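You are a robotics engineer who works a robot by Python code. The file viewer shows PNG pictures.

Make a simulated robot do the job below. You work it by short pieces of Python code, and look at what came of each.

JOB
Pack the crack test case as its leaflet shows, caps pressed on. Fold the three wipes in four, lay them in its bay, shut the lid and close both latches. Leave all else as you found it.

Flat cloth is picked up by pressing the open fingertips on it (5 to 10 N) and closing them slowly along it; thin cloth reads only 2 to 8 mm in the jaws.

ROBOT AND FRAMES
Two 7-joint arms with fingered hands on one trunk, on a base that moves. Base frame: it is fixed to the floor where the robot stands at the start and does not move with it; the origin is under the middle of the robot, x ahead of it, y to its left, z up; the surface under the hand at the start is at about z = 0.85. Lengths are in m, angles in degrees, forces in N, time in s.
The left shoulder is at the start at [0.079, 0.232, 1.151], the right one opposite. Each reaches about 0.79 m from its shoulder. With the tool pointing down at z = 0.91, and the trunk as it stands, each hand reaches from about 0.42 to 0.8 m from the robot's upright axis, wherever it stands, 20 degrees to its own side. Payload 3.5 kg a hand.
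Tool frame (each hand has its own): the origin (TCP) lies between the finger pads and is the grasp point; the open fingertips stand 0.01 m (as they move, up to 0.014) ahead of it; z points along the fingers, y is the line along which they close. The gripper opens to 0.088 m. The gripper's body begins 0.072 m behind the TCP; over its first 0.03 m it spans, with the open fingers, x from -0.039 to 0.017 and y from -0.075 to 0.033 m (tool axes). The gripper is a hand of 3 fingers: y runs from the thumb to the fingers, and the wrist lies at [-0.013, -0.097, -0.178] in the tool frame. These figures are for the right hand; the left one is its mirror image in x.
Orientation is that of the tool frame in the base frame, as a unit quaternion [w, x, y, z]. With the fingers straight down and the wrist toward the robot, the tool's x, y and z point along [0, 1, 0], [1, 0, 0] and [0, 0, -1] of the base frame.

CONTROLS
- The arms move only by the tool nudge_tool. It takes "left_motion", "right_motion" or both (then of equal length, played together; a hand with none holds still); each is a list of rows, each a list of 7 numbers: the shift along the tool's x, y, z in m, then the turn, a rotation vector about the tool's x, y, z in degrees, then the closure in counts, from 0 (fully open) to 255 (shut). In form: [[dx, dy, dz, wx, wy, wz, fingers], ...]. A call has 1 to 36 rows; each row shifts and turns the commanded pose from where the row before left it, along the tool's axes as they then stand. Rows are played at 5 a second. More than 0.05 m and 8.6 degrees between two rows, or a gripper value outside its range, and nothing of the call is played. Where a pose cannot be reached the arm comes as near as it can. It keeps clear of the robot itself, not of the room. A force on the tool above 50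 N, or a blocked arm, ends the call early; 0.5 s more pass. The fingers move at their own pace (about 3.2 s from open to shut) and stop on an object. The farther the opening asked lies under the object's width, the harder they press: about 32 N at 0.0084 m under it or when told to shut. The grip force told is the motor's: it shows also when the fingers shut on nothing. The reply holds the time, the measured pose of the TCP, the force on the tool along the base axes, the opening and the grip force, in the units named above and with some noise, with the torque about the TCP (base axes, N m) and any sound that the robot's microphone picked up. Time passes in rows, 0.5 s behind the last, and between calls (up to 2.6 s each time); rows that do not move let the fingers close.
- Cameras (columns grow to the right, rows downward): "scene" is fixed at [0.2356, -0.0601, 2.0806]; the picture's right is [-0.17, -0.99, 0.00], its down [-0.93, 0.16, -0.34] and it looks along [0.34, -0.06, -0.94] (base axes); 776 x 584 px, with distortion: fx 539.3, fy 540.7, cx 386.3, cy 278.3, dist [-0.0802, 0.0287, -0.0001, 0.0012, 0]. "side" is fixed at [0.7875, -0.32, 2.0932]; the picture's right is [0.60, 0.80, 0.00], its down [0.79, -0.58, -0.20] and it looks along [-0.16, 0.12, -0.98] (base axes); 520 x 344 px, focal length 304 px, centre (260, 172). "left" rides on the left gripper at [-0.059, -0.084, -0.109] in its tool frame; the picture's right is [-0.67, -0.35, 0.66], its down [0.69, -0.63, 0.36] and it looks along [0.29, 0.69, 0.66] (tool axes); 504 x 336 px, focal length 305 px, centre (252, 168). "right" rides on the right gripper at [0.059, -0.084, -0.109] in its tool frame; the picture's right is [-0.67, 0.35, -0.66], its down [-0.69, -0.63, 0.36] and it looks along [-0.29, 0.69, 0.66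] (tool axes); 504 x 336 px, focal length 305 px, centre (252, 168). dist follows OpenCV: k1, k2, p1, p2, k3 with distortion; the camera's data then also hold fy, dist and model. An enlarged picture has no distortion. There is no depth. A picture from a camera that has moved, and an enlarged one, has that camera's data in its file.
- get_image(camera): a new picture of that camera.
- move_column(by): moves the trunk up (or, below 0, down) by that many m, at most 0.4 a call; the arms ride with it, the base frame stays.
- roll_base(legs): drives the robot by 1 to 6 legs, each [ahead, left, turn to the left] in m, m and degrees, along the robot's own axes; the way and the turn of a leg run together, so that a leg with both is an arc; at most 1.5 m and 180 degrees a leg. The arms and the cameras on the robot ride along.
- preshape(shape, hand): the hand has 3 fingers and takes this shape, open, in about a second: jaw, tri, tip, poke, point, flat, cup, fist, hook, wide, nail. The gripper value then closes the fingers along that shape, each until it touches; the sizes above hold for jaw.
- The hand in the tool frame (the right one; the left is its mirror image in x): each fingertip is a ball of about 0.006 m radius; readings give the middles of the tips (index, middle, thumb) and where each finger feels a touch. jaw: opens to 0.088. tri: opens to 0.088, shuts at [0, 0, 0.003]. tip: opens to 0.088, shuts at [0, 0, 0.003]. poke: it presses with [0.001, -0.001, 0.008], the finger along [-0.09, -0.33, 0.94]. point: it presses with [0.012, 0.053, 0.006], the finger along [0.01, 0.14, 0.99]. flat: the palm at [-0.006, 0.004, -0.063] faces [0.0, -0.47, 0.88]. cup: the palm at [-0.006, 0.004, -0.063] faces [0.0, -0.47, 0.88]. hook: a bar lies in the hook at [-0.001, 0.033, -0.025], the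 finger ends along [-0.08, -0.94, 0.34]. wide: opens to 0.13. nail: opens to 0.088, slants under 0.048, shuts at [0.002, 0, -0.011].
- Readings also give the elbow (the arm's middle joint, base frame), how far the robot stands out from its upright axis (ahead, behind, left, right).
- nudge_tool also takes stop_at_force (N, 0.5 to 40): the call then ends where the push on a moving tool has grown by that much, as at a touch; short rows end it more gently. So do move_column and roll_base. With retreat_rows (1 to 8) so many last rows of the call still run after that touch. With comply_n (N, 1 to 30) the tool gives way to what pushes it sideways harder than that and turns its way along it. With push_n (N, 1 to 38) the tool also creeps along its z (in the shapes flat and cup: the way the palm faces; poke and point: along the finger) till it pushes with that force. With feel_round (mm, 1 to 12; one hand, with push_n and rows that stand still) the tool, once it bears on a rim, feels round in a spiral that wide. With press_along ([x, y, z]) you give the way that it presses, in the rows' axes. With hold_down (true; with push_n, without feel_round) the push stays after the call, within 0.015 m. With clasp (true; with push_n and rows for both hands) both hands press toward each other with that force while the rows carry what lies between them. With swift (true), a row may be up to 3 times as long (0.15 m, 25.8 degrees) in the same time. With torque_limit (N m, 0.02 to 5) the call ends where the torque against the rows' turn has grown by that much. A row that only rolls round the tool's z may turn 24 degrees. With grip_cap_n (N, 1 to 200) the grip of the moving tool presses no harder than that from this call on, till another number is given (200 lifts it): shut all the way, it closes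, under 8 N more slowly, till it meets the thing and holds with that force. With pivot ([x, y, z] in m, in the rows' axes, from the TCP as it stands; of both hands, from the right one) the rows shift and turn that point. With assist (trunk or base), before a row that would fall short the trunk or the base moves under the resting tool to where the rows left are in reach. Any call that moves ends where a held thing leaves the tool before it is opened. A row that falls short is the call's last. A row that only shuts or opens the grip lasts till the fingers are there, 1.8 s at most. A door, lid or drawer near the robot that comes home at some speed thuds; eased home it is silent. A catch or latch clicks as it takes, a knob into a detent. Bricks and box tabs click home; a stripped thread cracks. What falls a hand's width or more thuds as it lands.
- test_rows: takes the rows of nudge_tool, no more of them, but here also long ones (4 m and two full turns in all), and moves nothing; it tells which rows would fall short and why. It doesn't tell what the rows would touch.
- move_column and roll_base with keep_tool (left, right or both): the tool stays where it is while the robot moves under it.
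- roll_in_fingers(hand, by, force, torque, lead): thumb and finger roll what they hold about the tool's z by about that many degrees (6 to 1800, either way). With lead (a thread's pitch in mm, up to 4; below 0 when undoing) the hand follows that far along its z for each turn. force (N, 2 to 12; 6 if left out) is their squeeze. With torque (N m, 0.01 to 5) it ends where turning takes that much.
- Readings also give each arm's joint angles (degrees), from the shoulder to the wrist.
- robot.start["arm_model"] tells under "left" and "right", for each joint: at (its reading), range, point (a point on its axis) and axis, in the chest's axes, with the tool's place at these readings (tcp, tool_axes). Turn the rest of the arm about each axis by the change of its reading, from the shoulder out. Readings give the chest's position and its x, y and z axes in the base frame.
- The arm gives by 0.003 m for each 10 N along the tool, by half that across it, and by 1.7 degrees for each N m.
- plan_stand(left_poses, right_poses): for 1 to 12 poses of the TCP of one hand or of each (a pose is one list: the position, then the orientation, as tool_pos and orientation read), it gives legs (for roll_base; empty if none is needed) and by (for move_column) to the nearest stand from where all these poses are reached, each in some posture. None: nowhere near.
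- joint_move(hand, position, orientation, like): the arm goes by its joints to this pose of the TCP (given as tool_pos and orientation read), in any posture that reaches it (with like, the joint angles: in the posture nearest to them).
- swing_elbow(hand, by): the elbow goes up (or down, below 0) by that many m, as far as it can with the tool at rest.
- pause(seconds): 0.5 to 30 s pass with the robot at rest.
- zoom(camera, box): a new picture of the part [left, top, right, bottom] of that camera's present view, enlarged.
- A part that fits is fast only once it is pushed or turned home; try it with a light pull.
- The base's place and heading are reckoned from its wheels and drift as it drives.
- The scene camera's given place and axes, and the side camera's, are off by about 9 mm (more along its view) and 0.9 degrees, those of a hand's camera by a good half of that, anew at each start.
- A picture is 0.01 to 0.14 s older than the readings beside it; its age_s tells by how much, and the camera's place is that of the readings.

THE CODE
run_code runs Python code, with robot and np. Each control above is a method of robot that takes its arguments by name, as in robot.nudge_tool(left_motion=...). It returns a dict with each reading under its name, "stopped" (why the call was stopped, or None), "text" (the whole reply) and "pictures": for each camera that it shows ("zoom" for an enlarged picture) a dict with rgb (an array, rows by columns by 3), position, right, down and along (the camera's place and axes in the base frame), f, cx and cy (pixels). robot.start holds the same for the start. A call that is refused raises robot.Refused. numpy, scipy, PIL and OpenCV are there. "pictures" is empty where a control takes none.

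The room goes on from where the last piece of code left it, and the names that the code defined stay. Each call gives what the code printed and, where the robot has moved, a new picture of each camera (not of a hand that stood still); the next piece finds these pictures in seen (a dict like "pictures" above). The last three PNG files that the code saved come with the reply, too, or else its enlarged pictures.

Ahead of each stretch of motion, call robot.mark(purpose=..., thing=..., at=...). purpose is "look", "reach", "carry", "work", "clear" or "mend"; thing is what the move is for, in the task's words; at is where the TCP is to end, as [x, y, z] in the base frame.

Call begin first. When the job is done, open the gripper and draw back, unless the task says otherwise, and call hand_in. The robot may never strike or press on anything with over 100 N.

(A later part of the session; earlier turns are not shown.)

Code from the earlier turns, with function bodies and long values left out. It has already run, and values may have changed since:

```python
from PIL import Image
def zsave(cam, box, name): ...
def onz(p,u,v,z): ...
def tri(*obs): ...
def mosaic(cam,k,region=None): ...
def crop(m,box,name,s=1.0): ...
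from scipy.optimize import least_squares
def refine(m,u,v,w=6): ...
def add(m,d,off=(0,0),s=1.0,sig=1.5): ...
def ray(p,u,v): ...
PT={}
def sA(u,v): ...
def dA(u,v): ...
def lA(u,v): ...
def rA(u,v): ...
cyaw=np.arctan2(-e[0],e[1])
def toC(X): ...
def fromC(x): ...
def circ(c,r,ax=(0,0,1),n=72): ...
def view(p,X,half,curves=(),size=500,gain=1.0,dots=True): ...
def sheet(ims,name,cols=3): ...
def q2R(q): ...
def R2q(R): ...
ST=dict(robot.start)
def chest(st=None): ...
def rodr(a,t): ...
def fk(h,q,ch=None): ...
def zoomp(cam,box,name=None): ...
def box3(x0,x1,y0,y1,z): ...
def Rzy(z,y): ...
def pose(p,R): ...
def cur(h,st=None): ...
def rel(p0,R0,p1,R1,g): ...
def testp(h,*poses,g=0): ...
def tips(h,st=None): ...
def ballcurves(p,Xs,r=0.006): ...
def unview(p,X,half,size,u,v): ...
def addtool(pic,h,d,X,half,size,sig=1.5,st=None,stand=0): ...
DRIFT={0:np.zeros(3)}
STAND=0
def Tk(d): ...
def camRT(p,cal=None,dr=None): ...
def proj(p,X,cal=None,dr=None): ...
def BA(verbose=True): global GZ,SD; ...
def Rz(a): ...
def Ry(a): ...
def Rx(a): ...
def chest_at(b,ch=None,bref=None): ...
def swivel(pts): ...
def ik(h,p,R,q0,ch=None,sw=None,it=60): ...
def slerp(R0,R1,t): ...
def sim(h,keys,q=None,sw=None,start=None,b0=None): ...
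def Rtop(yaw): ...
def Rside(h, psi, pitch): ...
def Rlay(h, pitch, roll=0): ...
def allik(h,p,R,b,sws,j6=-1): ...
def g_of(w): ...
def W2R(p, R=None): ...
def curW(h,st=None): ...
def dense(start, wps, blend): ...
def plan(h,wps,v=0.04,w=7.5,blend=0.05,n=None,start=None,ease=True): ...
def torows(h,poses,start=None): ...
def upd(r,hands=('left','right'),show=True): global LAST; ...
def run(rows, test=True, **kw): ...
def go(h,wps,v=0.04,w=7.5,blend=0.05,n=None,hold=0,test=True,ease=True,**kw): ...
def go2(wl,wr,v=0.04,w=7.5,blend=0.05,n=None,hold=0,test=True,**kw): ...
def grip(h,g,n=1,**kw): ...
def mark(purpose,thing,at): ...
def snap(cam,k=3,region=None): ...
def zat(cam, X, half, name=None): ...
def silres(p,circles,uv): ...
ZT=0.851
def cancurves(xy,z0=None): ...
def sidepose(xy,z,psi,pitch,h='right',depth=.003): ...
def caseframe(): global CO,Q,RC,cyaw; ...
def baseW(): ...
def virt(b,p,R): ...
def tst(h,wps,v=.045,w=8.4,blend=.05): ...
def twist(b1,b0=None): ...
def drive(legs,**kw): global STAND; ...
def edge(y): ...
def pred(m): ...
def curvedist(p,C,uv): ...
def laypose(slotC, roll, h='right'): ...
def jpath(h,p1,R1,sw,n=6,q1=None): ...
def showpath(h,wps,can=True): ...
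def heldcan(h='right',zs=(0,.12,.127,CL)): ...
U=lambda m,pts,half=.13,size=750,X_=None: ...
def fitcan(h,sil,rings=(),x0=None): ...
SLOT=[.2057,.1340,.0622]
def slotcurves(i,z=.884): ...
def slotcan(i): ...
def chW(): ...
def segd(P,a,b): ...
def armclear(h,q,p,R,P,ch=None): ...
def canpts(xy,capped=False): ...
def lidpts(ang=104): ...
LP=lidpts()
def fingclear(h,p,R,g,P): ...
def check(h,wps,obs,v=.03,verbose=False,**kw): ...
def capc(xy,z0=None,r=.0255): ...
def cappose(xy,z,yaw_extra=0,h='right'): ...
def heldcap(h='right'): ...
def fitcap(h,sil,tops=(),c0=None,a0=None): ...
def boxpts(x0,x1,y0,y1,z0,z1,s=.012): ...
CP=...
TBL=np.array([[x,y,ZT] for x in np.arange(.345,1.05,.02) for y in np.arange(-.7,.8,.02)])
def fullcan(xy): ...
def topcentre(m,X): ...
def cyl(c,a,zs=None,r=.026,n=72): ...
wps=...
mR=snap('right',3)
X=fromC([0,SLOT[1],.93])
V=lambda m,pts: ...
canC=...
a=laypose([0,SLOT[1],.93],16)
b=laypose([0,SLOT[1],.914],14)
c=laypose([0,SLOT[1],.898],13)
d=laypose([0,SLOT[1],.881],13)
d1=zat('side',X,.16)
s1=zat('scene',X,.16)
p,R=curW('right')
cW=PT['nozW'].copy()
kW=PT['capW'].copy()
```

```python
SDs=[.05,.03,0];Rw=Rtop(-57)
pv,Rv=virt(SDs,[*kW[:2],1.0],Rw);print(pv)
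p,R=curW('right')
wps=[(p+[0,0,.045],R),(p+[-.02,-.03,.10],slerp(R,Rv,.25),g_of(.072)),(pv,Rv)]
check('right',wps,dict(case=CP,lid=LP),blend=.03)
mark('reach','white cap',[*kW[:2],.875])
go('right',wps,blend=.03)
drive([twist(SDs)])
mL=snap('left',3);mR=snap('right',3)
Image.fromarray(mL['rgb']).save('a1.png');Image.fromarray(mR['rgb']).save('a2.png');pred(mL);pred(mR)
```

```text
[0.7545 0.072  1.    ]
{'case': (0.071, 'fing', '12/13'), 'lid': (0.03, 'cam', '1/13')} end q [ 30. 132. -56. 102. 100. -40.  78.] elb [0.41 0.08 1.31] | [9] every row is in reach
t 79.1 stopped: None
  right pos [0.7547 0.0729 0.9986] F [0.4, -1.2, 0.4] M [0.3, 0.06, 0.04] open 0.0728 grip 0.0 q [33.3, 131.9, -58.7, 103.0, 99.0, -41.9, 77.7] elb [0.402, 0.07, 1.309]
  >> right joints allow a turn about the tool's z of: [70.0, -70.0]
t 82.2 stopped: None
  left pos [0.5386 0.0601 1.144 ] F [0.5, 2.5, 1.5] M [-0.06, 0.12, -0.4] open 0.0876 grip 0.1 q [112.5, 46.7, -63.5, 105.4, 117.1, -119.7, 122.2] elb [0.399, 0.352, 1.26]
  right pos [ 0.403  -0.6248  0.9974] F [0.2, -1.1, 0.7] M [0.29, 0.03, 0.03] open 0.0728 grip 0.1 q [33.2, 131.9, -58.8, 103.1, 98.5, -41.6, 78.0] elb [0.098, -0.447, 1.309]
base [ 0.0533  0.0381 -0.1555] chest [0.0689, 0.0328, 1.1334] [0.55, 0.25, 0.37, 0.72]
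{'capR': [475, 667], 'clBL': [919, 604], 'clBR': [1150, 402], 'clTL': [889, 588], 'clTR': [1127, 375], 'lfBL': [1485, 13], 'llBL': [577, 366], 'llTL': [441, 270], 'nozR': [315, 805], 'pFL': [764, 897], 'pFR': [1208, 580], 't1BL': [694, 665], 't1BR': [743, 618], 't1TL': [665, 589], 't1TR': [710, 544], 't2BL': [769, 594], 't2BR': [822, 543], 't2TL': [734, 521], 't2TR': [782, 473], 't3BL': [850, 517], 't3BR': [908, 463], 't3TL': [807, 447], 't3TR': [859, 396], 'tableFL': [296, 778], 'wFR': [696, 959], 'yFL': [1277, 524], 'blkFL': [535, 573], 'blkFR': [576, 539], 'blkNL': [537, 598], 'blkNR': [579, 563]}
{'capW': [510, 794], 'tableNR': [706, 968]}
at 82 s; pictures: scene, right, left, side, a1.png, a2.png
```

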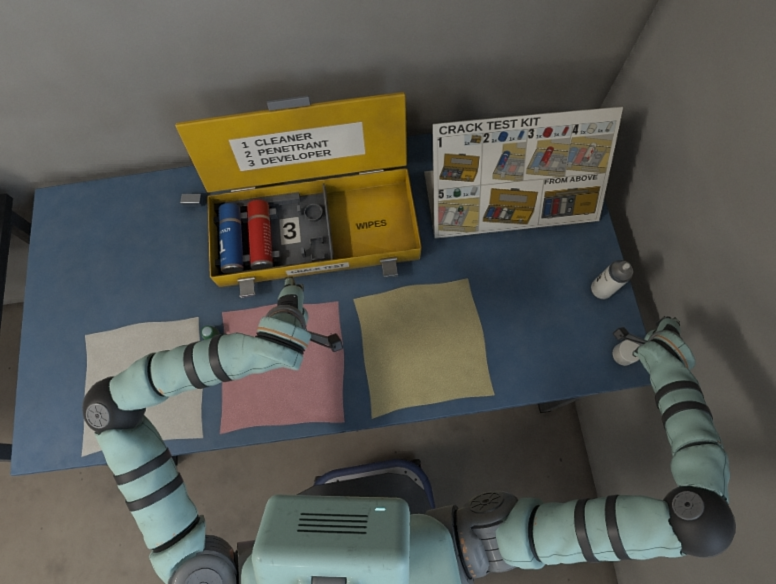

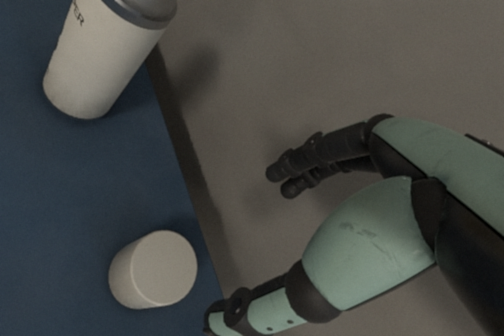

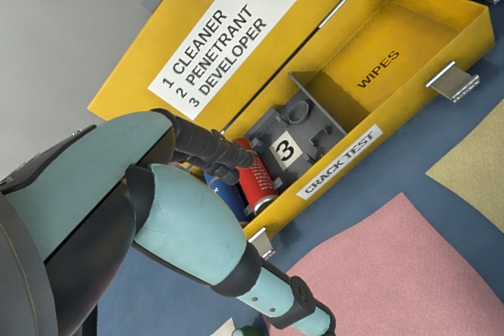

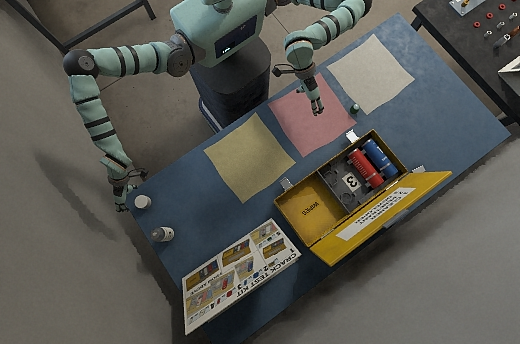

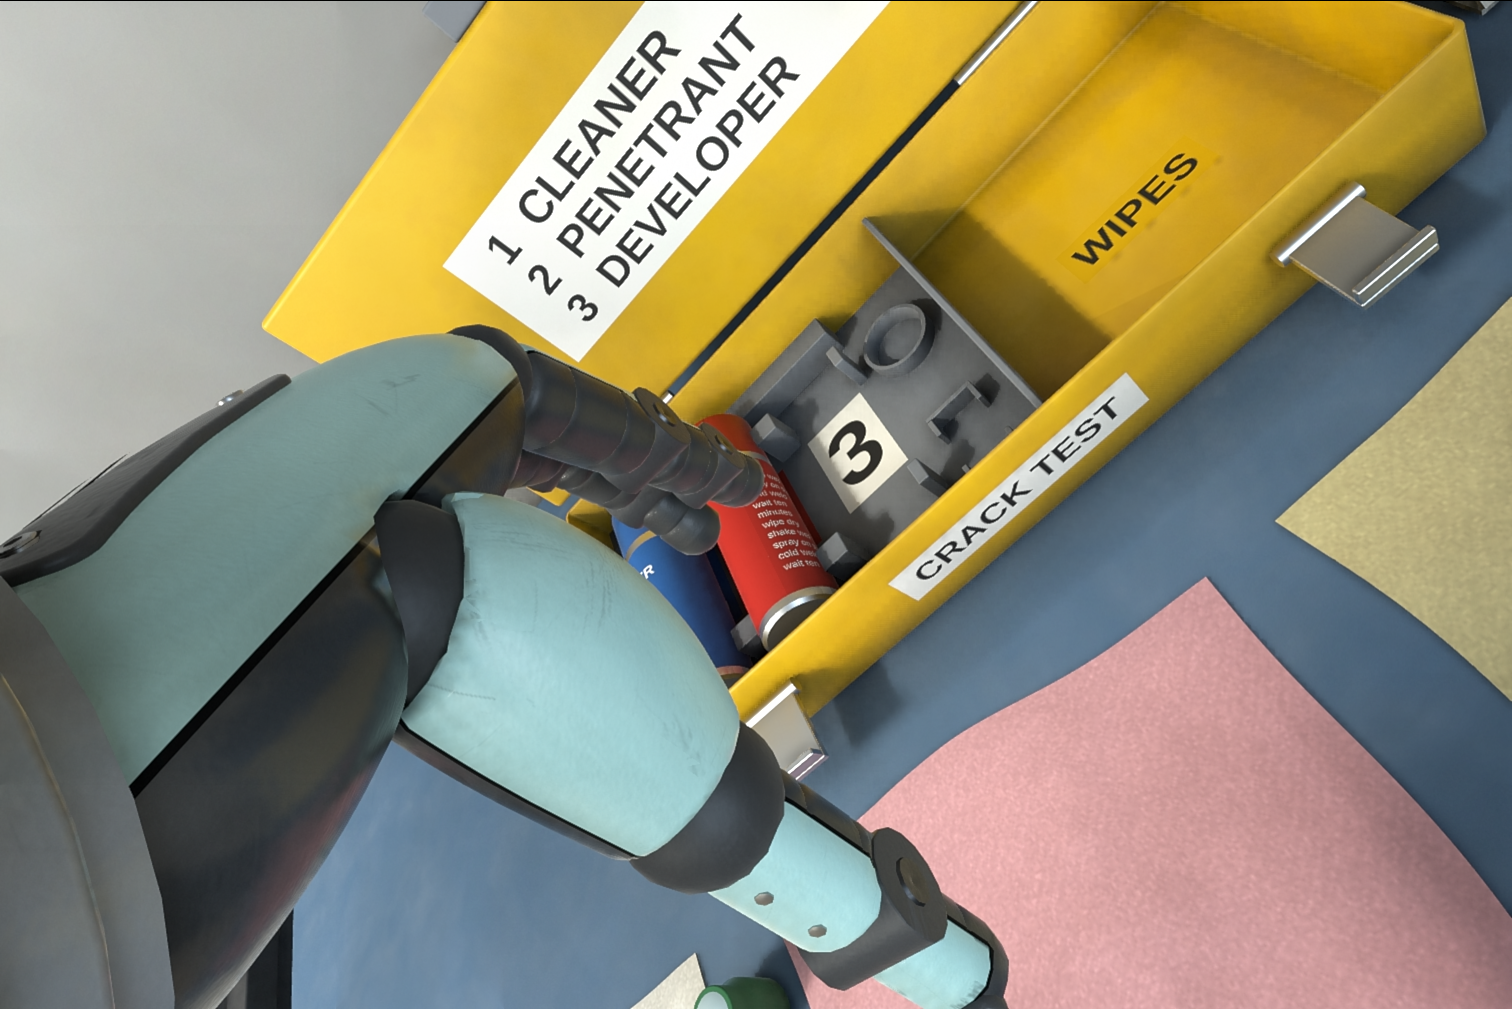

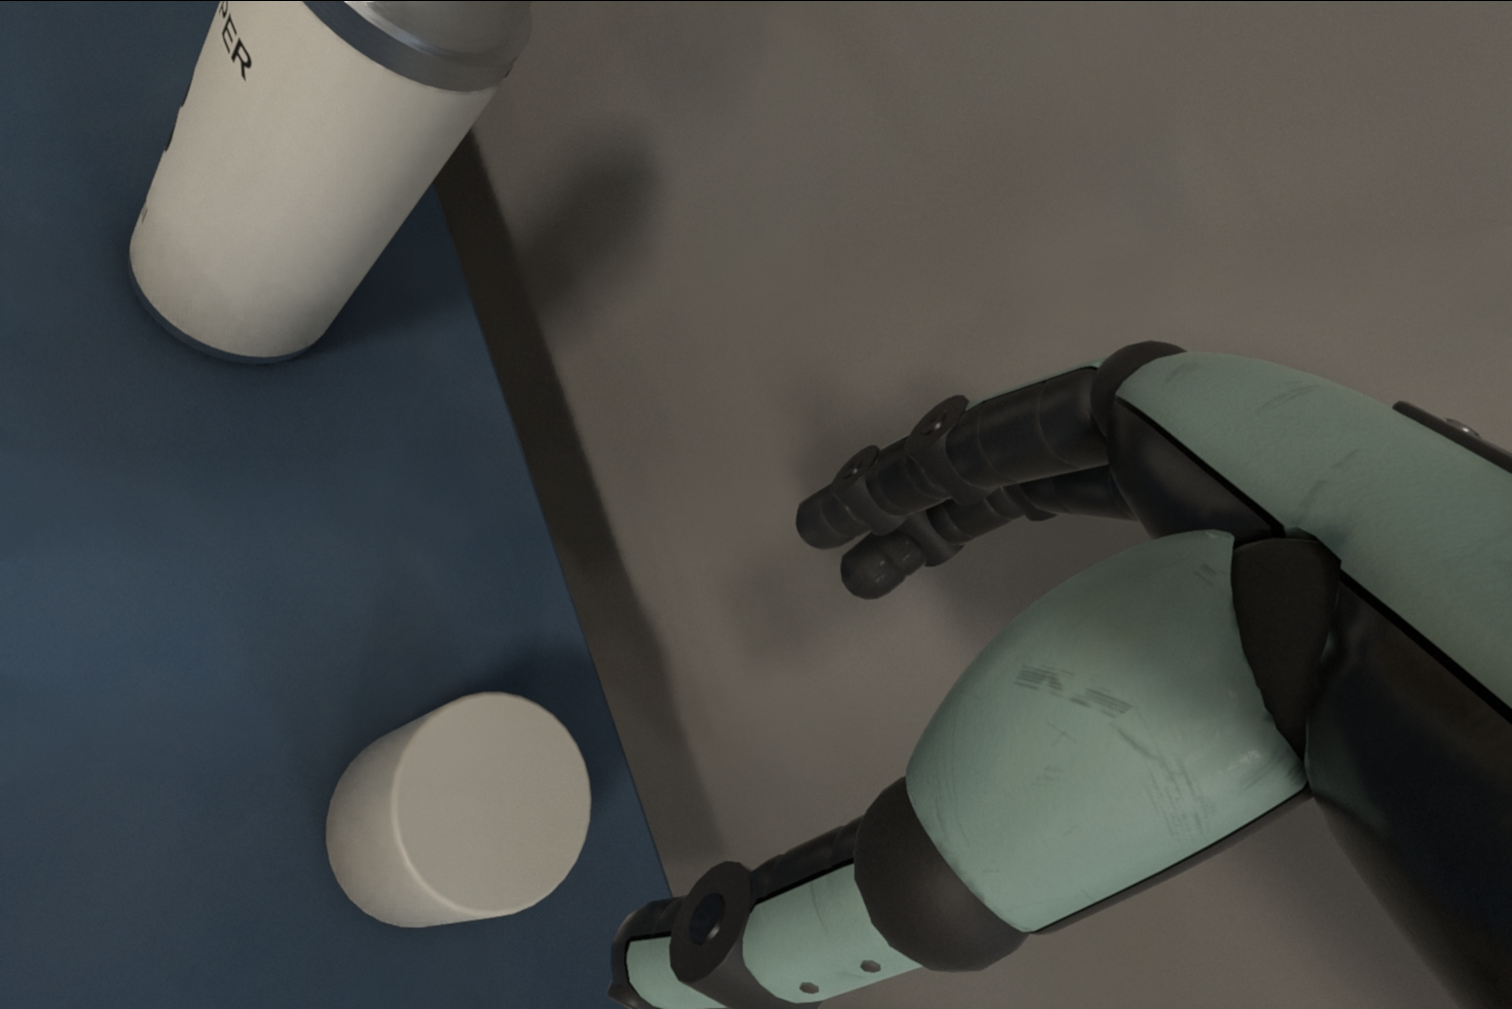

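```python
add(mL,dict(clBL=(919,601),clBR=(1149,398),clTL=(888,584),clTR=(1127,373),llBL=(578,362),llTL=(442,267),pFR=(1206,576),yFL=(1275,521),wFR=(696,953),t3BL=(850,513),t3BR=(908,460),t3TR=(860,393)))
add(mR,dict(capW=(493,800)),sig=2)
BA();caseframe();print(DRIFT[STAND][:2]*1000,np.degrees(DRIFT[STAND][2]),baseW(),PT['capW'],PT['nozW'])
uv=[(490,692),(560,722),(591,800),(560,878),(500,916),(415,927),(355,902),(326,835),(352,762),(420,716)]
s=least_squares(lambda x:silres(mR,[circ([*x,ZT],.0255),circ([*x,ZT+.04],.025)],uv),PT['capW'][:2],jac='3-point',x_scale=.001);print(s.x,np.round(s.fun,1));kW=np.array([*s.x,.891])
uv=[(130,255),(165,140),(215,8),(160,325),(255,364),(320,338),(420,205),(497,88)]
s=least_squares(lambda x:silres(mR,[circ([*x,ZT+z],.026) for z in(0,.128)],uv),PT['nozW'][:2],jac='3-point',x_scale=.001);print(s.x,np.round(s.fun,1));cW=np.array([*s.x,1.01])
```

```text
scene [ 1.3472 -4.0959  1.1728] [-0.0977 -0.8393  0.302 ]
side [ 0.693   2.3106 -2.1454] [-0.3204 -0.2749  0.4606]
left [-5.5717 -0.8192 -4.5272] [ 0.3067 -0.0812 -0.1522]
right [-7.916  -3.0042  0.0103] [ 0.0984  0.0172 -0.3156]
rms 0.2710216110213301 0.35339193146697173 {'cloth': 0.8518292868397579, 'tile': 0.8583077047745599, 'noz': 1.009825109209836, 'cap': 0.8903832136972738, 'table': 0.8490019883248554}
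[('scene', 'nozB', array([ 1.9, -1.8]))]
[]
CO [0.8331 0.0383 0.    ] -1.5400743038827394
[ 0.7655 -2.4168] 0.3913495533422107 [0.0514 0.0355 0.0913] [ 0.4034 -0.6295  0.8902] [ 0.5646 -0.6238  1.01  ]
[ 0.4036 -0.6295] [3.2 3.1 4.  0.6 4.5 1.9 1.2 2.1 1.2 3.4]
[ 0.5664 -0.6242] [-2.3  4.1  3.5 -1.3 -1.3  0.8  5.6  0.9]
at 82 s; pictures: none, as the robot has not moved
```

```python
cW=np.array([.5655,-.624,1.01])
pc=np.array([*kW[:2],.8745])+Rw@[.002,0,0]
go('right',[([*pc[:2],.93],Rw),(pc,Rw)],v=.03)
grip('right',255);print(ST['right_fingertips'])
p,R=curW('right');capT=np.array([-.0025,.0005,p[2]-ZT]);capA=np.array([0,0,-1.])
po,Ro=cappose(cW,1.02)
wps=[(p+[0,0,.07],R),([p[0]+.05,p[1],1.055],R),(po+[-.01,0,.02],Ro),(po,Ro)]
check('right',wps,dict(can=canpts(cW)),blend=.04)
mark('carry','white cap',po-[0,0,.04])
go('right',wps,blend=.04,hold=2)
X=np.array([*cW[:2],1.0]);mR=snap('right',3);d1=zat('side',X,.1);s1=zat('scene',X,.1)
sheet([view(m,X,.075,heldcap()+cancurves(cW),500,gain=1.5) for m in(mR,d1,s1)]+[view(m,X,.075,[],500,gain=1.5) for m in(mR,d1,s1)],'a1.png')
```

```text
t 83.9 stopped: None
  right pos [ 0.4058 -0.6272  0.8752] F [-1.1, -1.1, 2.3] M [0.53, -0.11, 0.22] open 0.0728 grip 0.2 q [27.0, 117.3, -62.9, 101.1, 68.4, -35.7, 101.4] elb [0.13, -0.483, 1.246]
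  >> right joints allow a turn about the tool's z of: [80.0, -20.0]
t 86.2 stopped: None
  right pos [ 0.4061 -0.627   0.8753] F [-1.0, -1.2, 2.6] M [0.56, -0.09, 0.21] open 0.0338 grip 30.1 q [27.0, 117.3, -62.8, 101.1, 68.5, -35.8, 101.3] elb [0.13, -0.483, 1.246]
  >> right_touch: [[0.0034, 0.0209, 0.0032], [-0.0092, 0.0214, 0.0022], [-0.0014, -0.0229, 0.0022]] | right joints allow a turn about the tool's z of: [80.0, -20.0]
[[0.0031, 0.0233, 0.0039], [-0.0101, 0.0245, 0.0027], [0.0003, -0.0262, 0.0021]]
{'can': (0.021, 'fing', '11/11')} end q [ 52.  88. -26.  68.  88. -96.  78.] elb [ 0.23 -0.49  1.15] | [7] every row is in reach
t 89.6 stopped: None
  right pos [ 0.5669 -0.623   1.0441] F [-0.4, -0.5, 0.8] M [0.28, -0.05, -0.13] open 0.0325 grip 22.3 q [51.9, 89.8, -28.2, 68.8, 89.0, -94.0, 78.3] elb [0.221, -0.486, 1.162]
  >> right_touch: [[0.0036, 0.0198, 0.0032], [-0.0087, 0.0222, 0.0038], [-0.0019, -0.0246, 0.0016]] | right joints allow a turn about the tool's z of: [60.0, -70.0]
at 90 s; pictures: scene, right, side, a1.png
```

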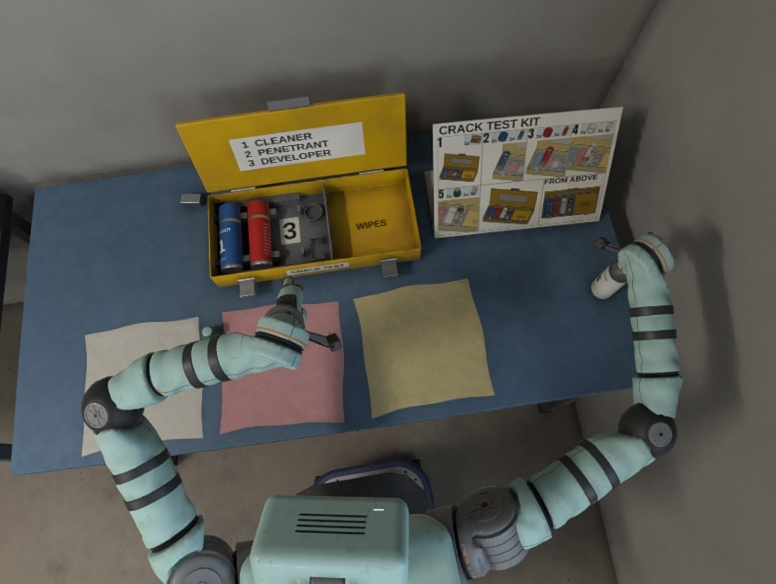

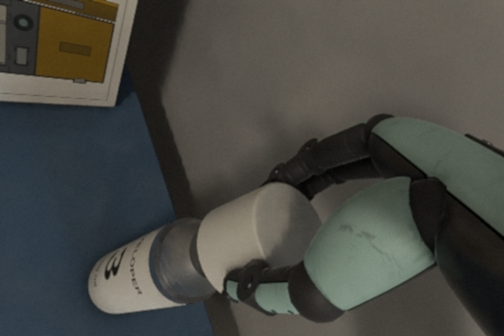

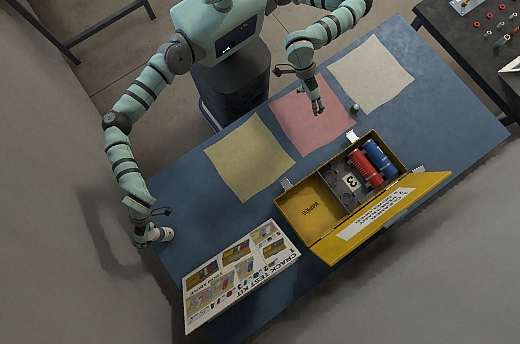

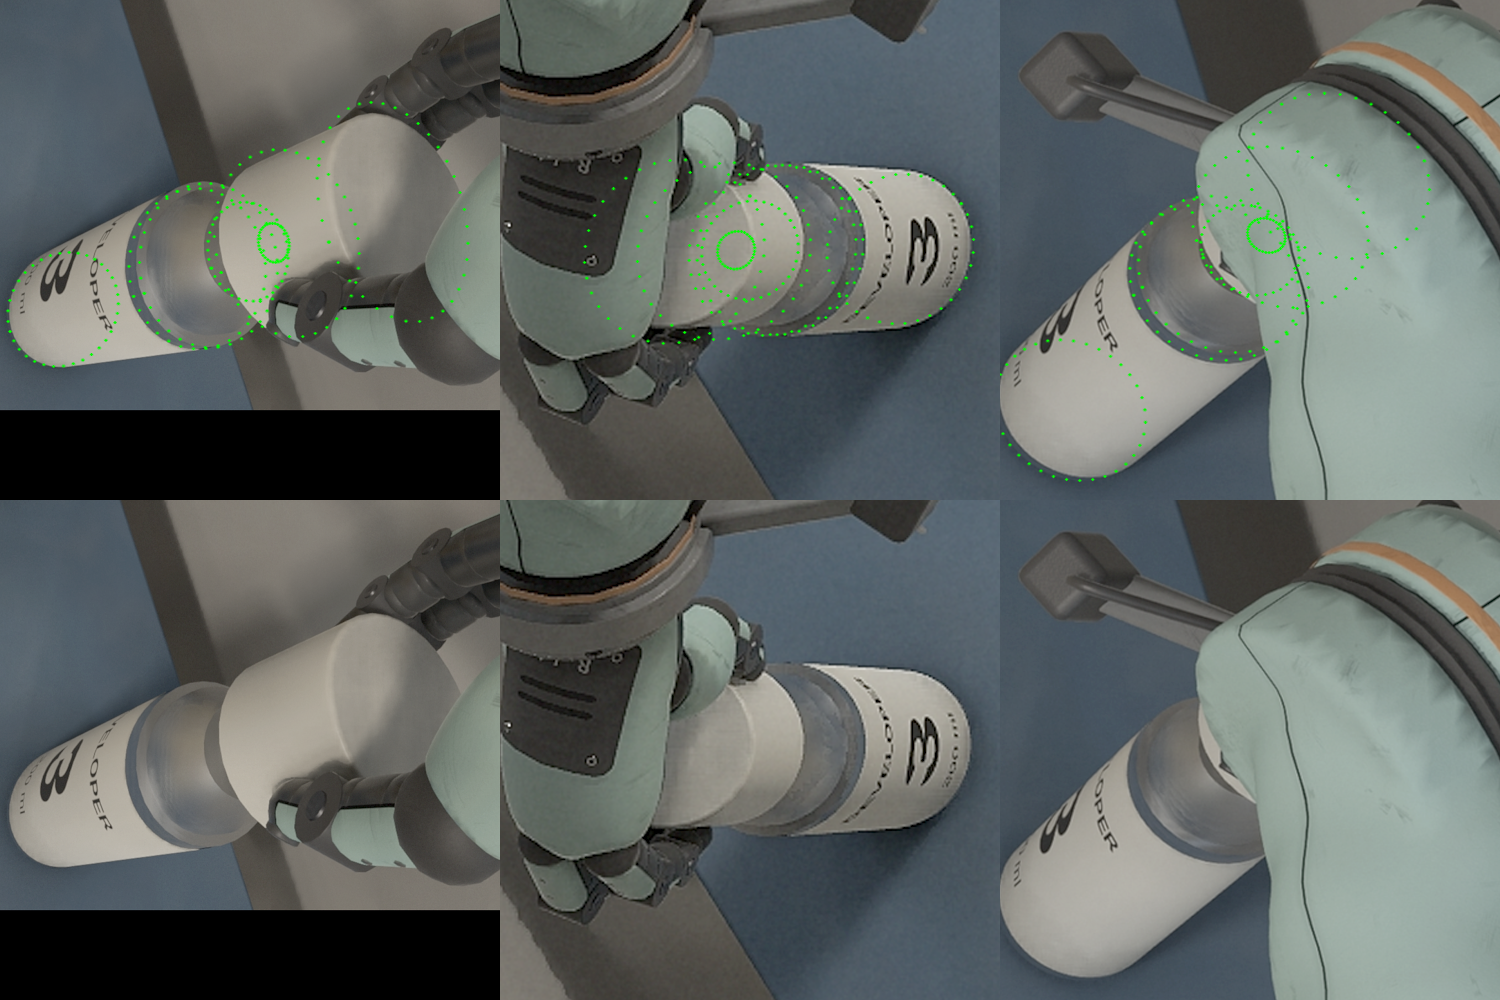

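```python
V=lambda m,pts:(m,U(m,pts,.075,500))
capT,capA=fitcap('right',[V(mR,[(219,232),(228,188),(265,162),(330,127),(368,114),(410,126),(450,167),(460,192),(235,290),(262,323)]),V(d1,[(303,245),(292,200),(268,173),(290,290),(255,320),(200,326)]),V(s1,[(200,225),(215,268),(250,300)])],[V(mR,[(330,170),(336,220),(352,258)]),V(d1,[(257,240),(247,205),(245,290),(215,318)])],capT,capA)
print(ST['right_fingertips'])
```

```text
res [ 0.5  1.2 -0.3  0.5 -0.5 -0.6  0.5  0.1 -0.3 -0.4 -0.4 -0.7 -0.3  0.4  0.2 -1.3 -0.8  0.2  1.3 -0.5 -0.6 -0.4  0.4  0.4  0.8  0.3] 
tool [-0.0036 -0.0012  0.0223] [ 0.041   0.0195 -0.999 ] world [ 0.5633 -0.6239  1.0218] [0.045  0.0061 0.999 ] [-0.0008 -0.0015]
[[0.0052, 0.0238, 0.0031], [-0.0093, 0.0252, 0.0039], [-0.0008, -0.0269, 0.002]]
at 90 s; pictures: none, as the robot has not moved
```

```python
capT=capT*[1,1,1]+[0.0004,0,0.001];capA=capA+[-.012,-.005,0];capA/=np.linalg.norm(capA)
a=cappose(cW,1.008);b=cappose(cW,.974)
mark('work','white cap',cappose(cW,.978)[0])
r1=go('right',[a,b],v=.005,ease=False,stop_at_force=8)
p,R=curW('right');zb=(p+R@capT);print('cap bottom',zb)
if zb[2]<.983:
    r2=grip('right',255,n=7,push_n=22,press_along=[float(x) for x in R.T@[0,0,-1]])
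    p,R=curW('right');print('cap bottom',p+R@capT);zpress=p[2]
    if 'snap' in r1['text']+r2['text']:
        up=R.T@[0,0,1.]
        run({'right':[[*map(float,up*.0055),0,0,0,255]]*3+[[0,0,0,0,0,0,255]]*2},False)
z=zat('right',[*cW[:2],.96],.09);d1=zat('side',X,.1);s1=zat('scene',X,.1)
sheet([view(m,X-[0,0,.04],.09,cancurves(cW)[:3],500,gain=1.6) for m in (z,d1,s1)],'a2.png',3)
```

```text
t 92.3 stopped: stopped in row 10 (right hand): the force on the tool changed by as much as was asked; the commanded pose now lies on the row's line, as far along as the tool got
  right pos [ 0.5681 -0.6235  1.005 ] F [-1.1, -0.6, 2.2] M [0.23, -0.23, 0.0] open 0.0348 grip 30.5 q [45.1, 89.9, -28.1, 71.2, 86.3, -85.4, 79.5] elb [0.212, -0.49, 1.152]
  >> right_touch: [[0.0048, 0.0215, 0.0029], [-0.0076, 0.0222, 0.0034], [-0.0011, -0.0268, 0.0021]] | right joints allow a turn about the tool's z of: [70.0, -80.0] | stopped in row 10 (right hand): the force on the tool changed by as much as was asked; the commanded pose now lies on the row's line, as far along as the tool got
cap bottom [ 0.5655 -0.6241  0.9816]
t 93.8 stopped: None
  right pos [ 0.5675 -0.6219  1.0022] F [1.5, -2.8, 22.2] M [0.23, -0.35, -0.02] open 0.0354 grip 32.1 q [44.4, 89.5, -28.1, 71.1, 85.4, -84.2, 79.6] elb [0.212, -0.49, 1.149]
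  >> right_touch: [[0.0064, 0.0205, 0.0034], [-0.0064, 0.0225, 0.0028], [0.0011, -0.0261, 0.0018]] | right joints allow a turn about the tool's z of: [70.0, -80.0] | heard: snap
cap bottom [ 0.5651 -0.6226  0.9788]
t 95.0 stopped: None
  right pos [ 0.5677 -0.6234  1.0077] F [-1.7, -0.9, -0.8] M [0.25, -0.09, 0.11] open 0.0341 grip 32.0 q [45.0, 90.2, -27.9, 71.6, 86.4, -85.6, 79.9] elb [0.211, -0.491, 1.153]
  >> right_touch: [[0.0077, 0.0216, 0.0026], [-0.0074, 0.0227, 0.0032], [0.0002, -0.0273, 0.0018]] | right joints allow a turn about the tool's z of: [70.0, -80.0]
at 95 s; pictures: scene, right, side, a2.png
```

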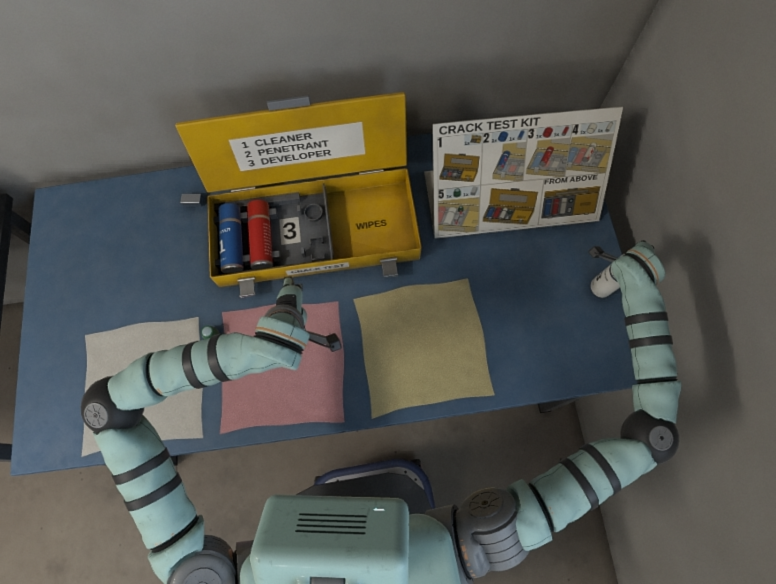

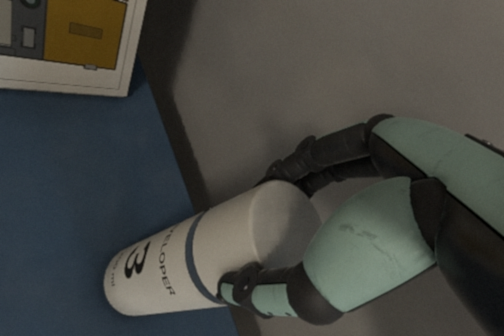

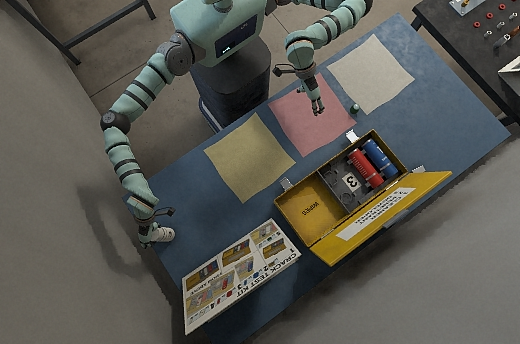

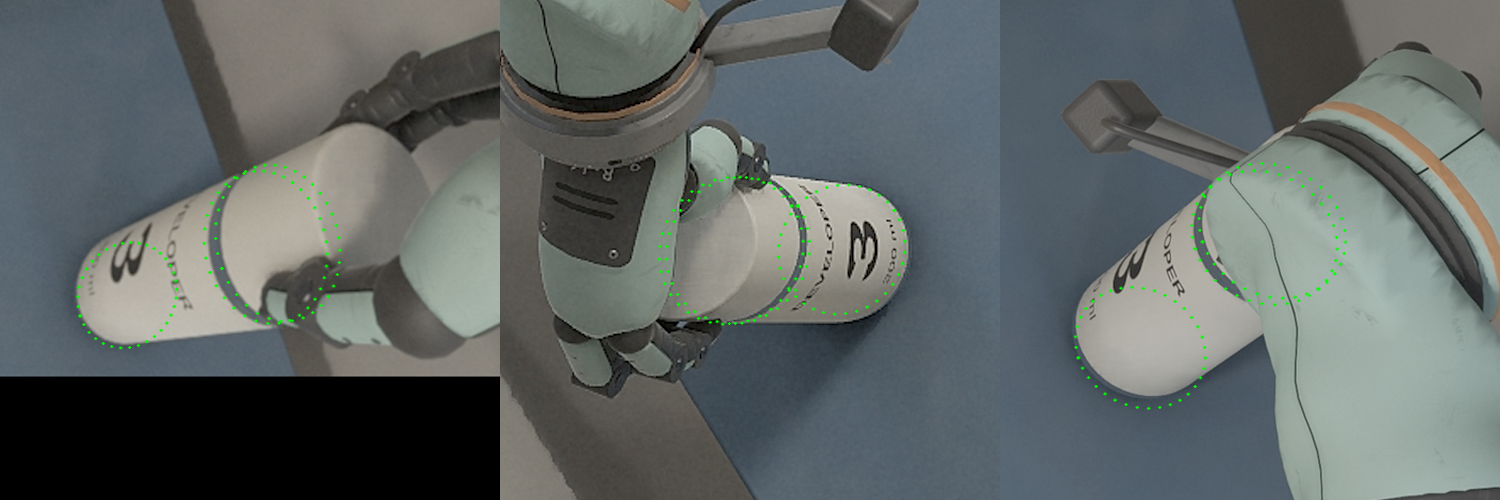

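```python
p,R=curW('right')
mark('work','white can',[p[0],p[1],1.003])
go('right',[([p[0],p[1],1.003],R)],v=.004,ease=False)
grip('right',g_of(.075),n=2)
cxy=np.array([.567,-.624])
pg,Rg=sidepose(cxy,.930,35,10,depth=.003)
mark('reach','white can',pg)
wps=[([*cxy,1.003],Rside('right',33,70),g_of(.08)),([*cxy,.997],Rside('right',34,45)),([*cxy,.965],Rside('right',35,19))]
check('right',wps+[(pg,Rg)],dict(can=canpts(cxy,True),table=TBL),blend=.04)
go('right',wps,v=.03,blend=.04)
X=np.array([*cxy,1.0]);d1=zat('side',X,.1);s1=zat('scene',X,.1);z=zat('right',X,.09)
sheet([view(m,X,.06,fullcan(cxy),500,gain=1.6) for m in (z,d1,s1)],'a2.png')
```

```text
t 96.3 stopped: None
  right pos [ 0.5682 -0.6235  1.0041] F [0.1, -0.8, 3.5] M [0.31, 0.08, 0.09] open 0.0341 grip 32.2 q [44.7, 89.9, -28.0, 71.4, 86.0, -85.0, 79.8] elb [0.211, -0.49, 1.151]
  >> right_touch: [[0.0072, 0.0204, 0.0029], [-0.0073, 0.0224, 0.0025], [-0.0003, -0.0274, 0.002]] | right joints allow a turn about the tool's z of: [70.0, -80.0]
t 97.8 stopped: None
  right pos [ 0.5682 -0.6238  1.0031] F [-0.7, -0.8, 1.9] M [0.34, 0.12, 0.07] open 0.0741 grip 0.0 q [44.7, 89.9, -28.0, 71.4, 85.9, -85.0, 79.9] elb [0.211, -0.49, 1.151]
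  >> right joints allow a turn about the tool's z of: [70.0, -80.0]
{'can': (0.009, 'fing', '1/14'), 'table': (0.05, 'disc', '14/14')} end q [ 10.  56.  24.  58. 135. -40.  15.] elb [ 0.15 -0.46  0.97] | [10] every row is in reach
t 100.6 stopped: None
  right pos [ 0.5665 -0.6235  0.9647] F [-0.1, 1.3, -1.7] M [0.06, -0.47, -0.21] open 0.0783 grip 0.0 q [1.8, 67.9, 18.0, 67.5, 128.8, -32.4, 28.5] elb [0.12, -0.487, 1.023]
  >> right joints allow a turn about the tool's z of: [90.0, -50.0]
at 101 s; pictures: scene, right, side, a2.png
```

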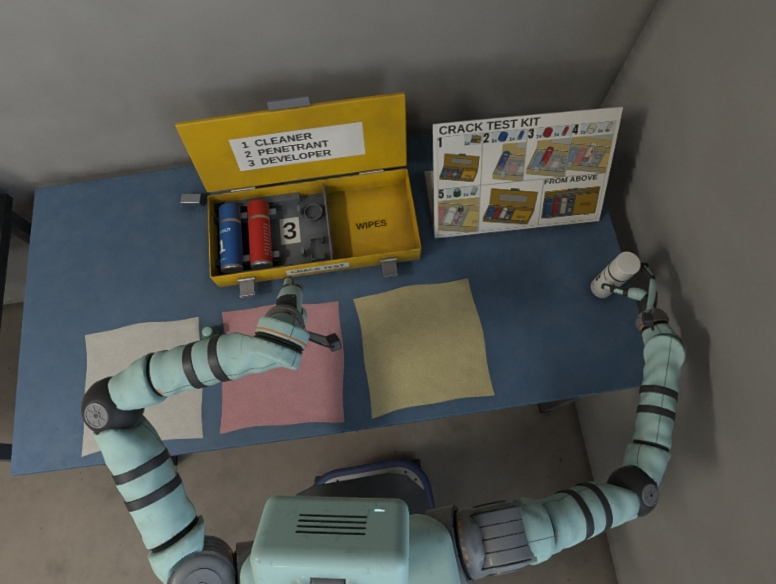

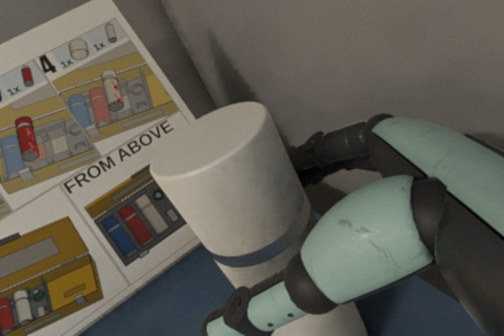

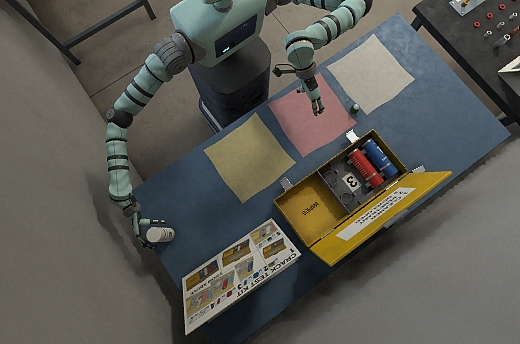

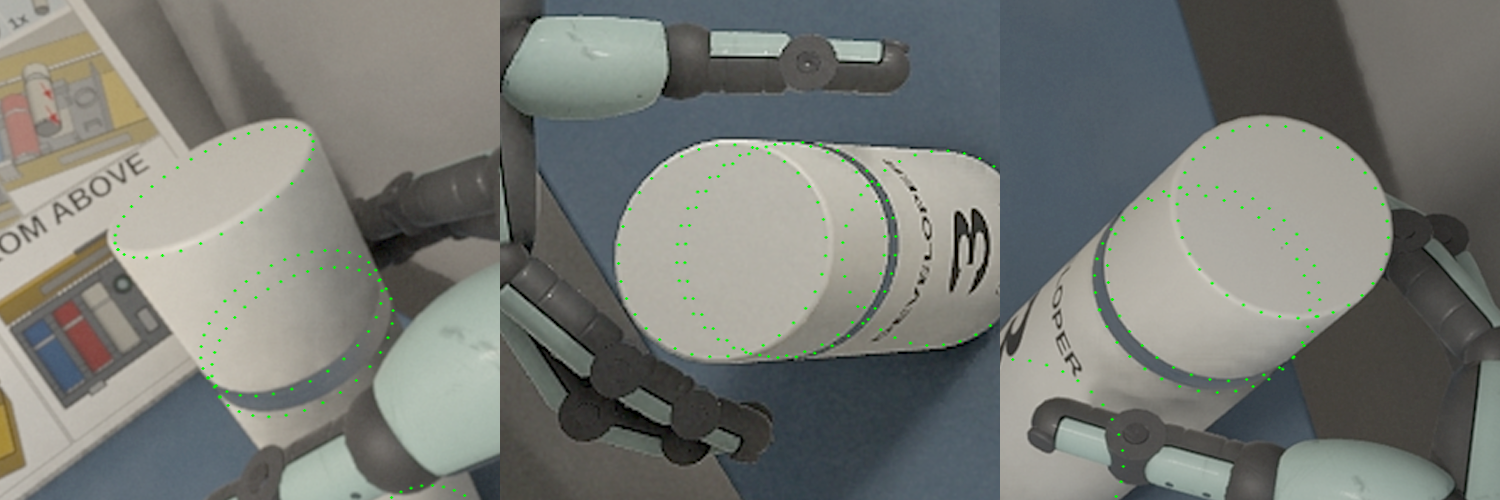

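```python
pg,Rg=sidepose(cxy,.931,35,10,depth=.002)
go('right',[(pg,Rg)],v=.02)
grip('right',255);print(ST['right_fingertips'])
BL=np.mean([PT[n] for n in('blkNL','blkFL','blkNR','blkFR')],0);e=PT['blkNL']-PT['blkNR']+PT['blkFL']-PT['blkFR'];byaw=np.degrees(np.arctan2(e[1],e[0]))-90
print(BL,byaw,np.linalg.norm(e)/2,np.linalg.norm(PT['blkFL']-PT['blkNL']+PT['blkFR']-PT['blkNR'])/2)
cy=np.degrees(cyaw)
for SE in([.118,.42,33],[.118,.45,30]):
    print(SE)
    sim('right',[('slot3',fromC([-.005,SLOT[2],.884]),Rlay('right',15,13),None),('up',fromC([-.005,SLOT[2],.96]),Rlay('right',15,15),None),('loupe',[*PT['loupe'][:2],.95],Rtop(20),None),('loupe',[*PT['loupe'][:2],.88],Rtop(20),None),('ring',fromC([.05,-.003,.89]),Rtop(0),None),('over',[.95,.35,.98],Rtop(byaw)@Rx(-12),None),('block',[*BL[:2],.865],Rtop(byaw)@Rx(-12),None),('over',[.85,.25,.97],Rtop(-30)@Rx(-12),None),('over',fromC([-.049,-.003,.95]),Rtop(cy-90)@Rx(-12),None),('brk',fromC([-.049,-.003,.875]),Rtop(cy-90)@Rx(-12),None)],q=[63,69,-48,41,112,-134,144],start=(fromC([-.005,SLOT[2]+.02,.884]),Rlay('right',15,13)),b0=SE)
```

```text
t 102.3 stopped: None
  right pos [ 0.5694 -0.6222  0.9318] F [1.9, 0.3, -3.2] M [0.11, -0.61, -0.17] open 0.0783 grip 0.0 q [8.5, 55.4, 24.9, 60.5, 133.9, -38.8, 16.6] elb [0.141, -0.458, 0.969]
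  >> right joints allow a turn about the tool's z of: [80.0, -40.0]
t 104.4 stopped: None
  right pos [ 0.5697 -0.6221  0.9322] F [2.9, 0.2, -1.6] M [0.04, -0.67, -0.15] open 0.0369 grip 32.2 q [8.6, 55.3, 25.0, 60.4, 134.0, -39.0, 16.4] elb [0.141, -0.457, 0.968]
  >> right_touch: [[0.0037, 0.0238, 0.0037], [-0.0102, 0.025, 0.0029], [-0.0003, -0.0261, 0.0021]] | right joints allow a turn about the tool's z of: [80.0, -40.0]
[[0.0043, 0.0267, 0.0032], [-0.01, 0.0267, 0.0037], [-0.0002, -0.0294, 0.0032]]
[0.9769 0.343  0.8735] -10.675789469406254 0.05047078700166937 0.024461236926378877
[0.118, 0.42, 33]
slot3        [  57.   74.  -46.   40.  110. -128.  139.] err 0.000 marg 29 sw -89 elb [0.58 0.13 1.1 ] wr [0.865 0.155 1.076]
up           [  64.   79.  -46.   42.  120. -141.  145.] err 0.000 marg 23 sw -85 elb [0.58 0.13 1.14] wr [0.865 0.148 1.154]
loupe        [ 28. 126. -37. 144.  65. -50. 104.] err 0.028 marg 0 sw -127 elb [0.45 0.05 1.29] wr [0.537 0.266 1.131]
loupe        [  4. 109. -23. 143.  51. -60. 110.] err 0.025 marg 0 sw -119 elb [0.49 0.03 1.21] wr [0.526 0.268 1.058]
ring         [-66. 138.  -1.  50.  35.  32. 117.] err 0.124 marg 0 sw -178 elb [0.55 0.14 1.23] wr [0.799 0.049 1.118]
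over         [-66. 147.  46.  54.  98. -45.  86.] err 0.396 marg 0 sw -138 elb [0.56 0.2  1.24] wr [0.823 0.305 1.173]
block        [-66. 147.  30.  48.  97. -23.  96.] err 0.294 marg 0 sw -153 elb [0.56 0.2  1.23] wr [0.838 0.235 1.158]
over         [-52. 136.  34.  91.  85. -69. 127.] err 0.255 marg 0 sw -136 elb [0.54 0.15 1.27] wr [0.73  0.305 1.124]
over         [-55. 131.  22.  75. 119. -95. 156.] err 0.000 marg 11 sw -146 elb [0.53 0.12 1.25] wr [0.775 0.169 1.104]
brk          [-66. 147.   7.  70. 130. -70. 149.] err 0.021 marg 0 sw -173 elb [0.56 0.19 1.23] wr [0.778 0.172 1.041]
[0.118, 0.45, 30]
slot3        [  63.   69.  -47.   29.  102. -124.  129.] err 0.000 marg 27 sw -84 elb [0.58 0.17 1.1 ] wr [0.865 0.155 1.076]
up           [  70.   73.  -45.   31.  109. -137.  135.] err 0.000 marg 27 sw -79 elb [0.58 0.17 1.14] wr [0.865 0.148 1.154]
loupe        [ 28. 127. -39. 144.  63. -44.  98.] err 0.007 marg 0 sw -129 elb [0.42 0.06 1.3 ] wr [0.529 0.268 1.128]
loupe        [ 21. 112. -41. 142.  47. -54. 107.] err 0.006 marg 0 sw -123 elb [0.46 0.04 1.23] wr [0.526 0.268 1.058]
ring         [ 30.  88. -32.  49. 113. -50.  10.] err 0.000 marg 7 sw -101 elb [0.51 0.06 1.12] wr [0.786 0.021 1.068]
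over         [ 68.  66. -47.  66.  63. -79.  82.] err 0.000 marg 53 sw -79 elb [0.59 0.19 1.11] wr [0.818 0.362 1.134]
block        [ 65.  55. -51.  46.  52. -58.  75.] err 0.000 marg 44 sw -81 elb [0.59 0.23 1.06] wr [0.845 0.355 1.019]
over         [  52.   86.  -43.   97.   73. -100.  119.] err 0.000 marg 47 sw -93 elb [0.54 0.09 1.14] wr [0.73  0.305 1.124]
over         [  46.   95.  -50.   78.  103. -128.  164.] err 0.000 marg 8 sw -105 elb [0.51 0.07 1.16] wr [0.775 0.169 1.104]
brk          [  42.   88.  -52.   75.   94. -118.  163.] err 0.000 marg 8 sw -108 elb [0.52 0.08 1.12] wr [0.775 0.169 1.029]
at 104 s; pictures: scene, right, side
```

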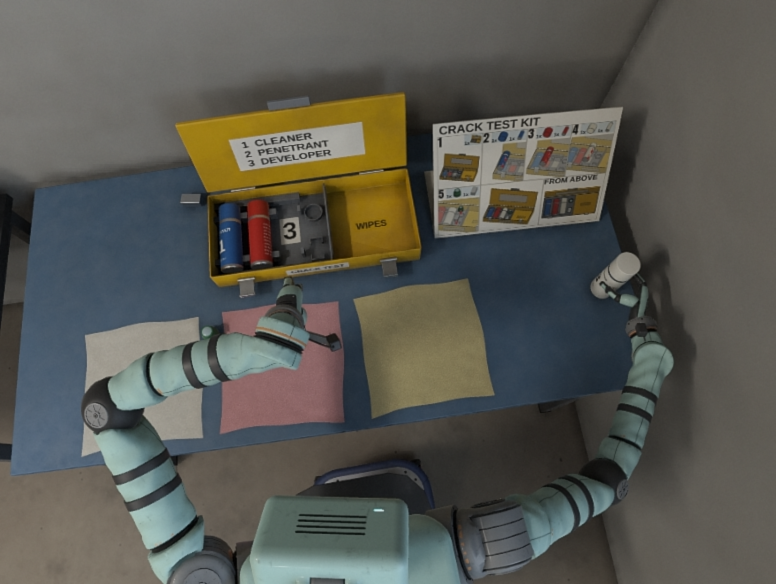

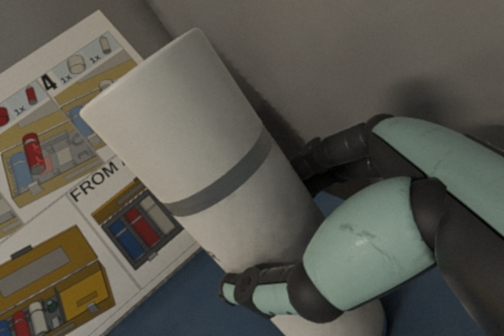

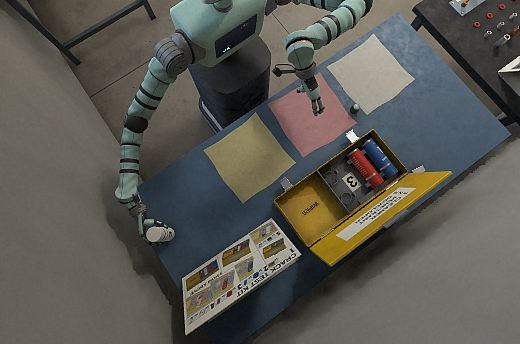

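```python
p,R=curW('right');b=baseW()
SE=[.118,.43,30]
pcar=np.array([b[0]+.45,b[1]-.55,1.045]);Rcar=Rside('right',42,24)
wps=[(p+[0,0,.05],R),(pcar,Rcar)]
check('right',wps,dict(table=TBL))
mark('carry','white can',fromC([-.005,SLOT[2],.884]))
go('right',wps)
print(twist(SE))
drive([twist(SE)])
mR=snap('right',3);Image.fromarray(mR['rgb']).save('a1.png');pred(mR)
```

```text
{'table': (0.077, 'disc', '1/7')} end q [-43.  81.  43. 102. 123. -17.  48.] elb [ 0.03 -0.5   1.14] | [5] every row is in reach
t 106.3 stopped: None
  right pos [ 0.5009 -0.5146  1.0442] F [1.0, 0.6, -3.7] M [0.16, -0.36, 0.0] open 0.0356 grip 31.8 q [-44.3, 81.2, 43.9, 102.8, 124.0, -16.6, 46.9] elb [0.024, -0.498, 1.14]
  >> right_touch: [[0.0031, 0.0241, 0.0028], [-0.0101, 0.0235, 0.0035], [-0.0018, -0.0265, 0.0016]] | right joints allow a turn about the tool's z of: [90.0, -100.0]
[0.1684941780460436, 0.367750304439053, 29.908650446657788]
t 109.3 stopped: None
  left pos [0.5159 0.7048 1.1432] F [1.9, -1.9, 1.1] M [0.23, 0.22, 0.15] open 0.0876 grip 0.0 q [111.5, 46.6, -63.2, 105.6, 116.5, -119.8, 122.2] elb [0.253, 0.885, 1.259]
  right pos [0.776  0.1893 1.0444] F [0.3, 1.2, -3.3] M [0.33, -0.34, -0.03] open 0.0356 grip 31.6 q [-44.1, 81.1, 43.7, 102.8, 124.1, -16.7, 46.7] elb [0.36, -0.039, 1.139]
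  >> right_touch: [[0.0028, 0.0233, 0.0028], [-0.0101, 0.0238, 0.0034], [-0.0029, -0.0261, 0.0026]]
base [ 0.1115  0.4334 30.5913] chest [0.1291, 0.4439, 1.1363] [0.55, 0.25, 0.38, 0.65]
{'capR': [413, 741], 'llBL': [881, 427], 'llTL': [798, 145], 't1TL': [766, 843], 't1TR': [887, 827], 't2BR': [1133, 1007], 't2TL': [952, 819], 't2TR': [1087, 803], 't3BL': [1223, 1002], 't3BR': [1417, 990], 't3TL': [1160, 792], 't3TR': [1314, 774], 'tableFL': [127, 690], 'blkFL': [584, 664], 'blkFR': [672, 659], 'blkNL': [564, 702], 'blkNR': [655, 698]}
at 109 s; pictures: scene, right, left, side, a1.png
```

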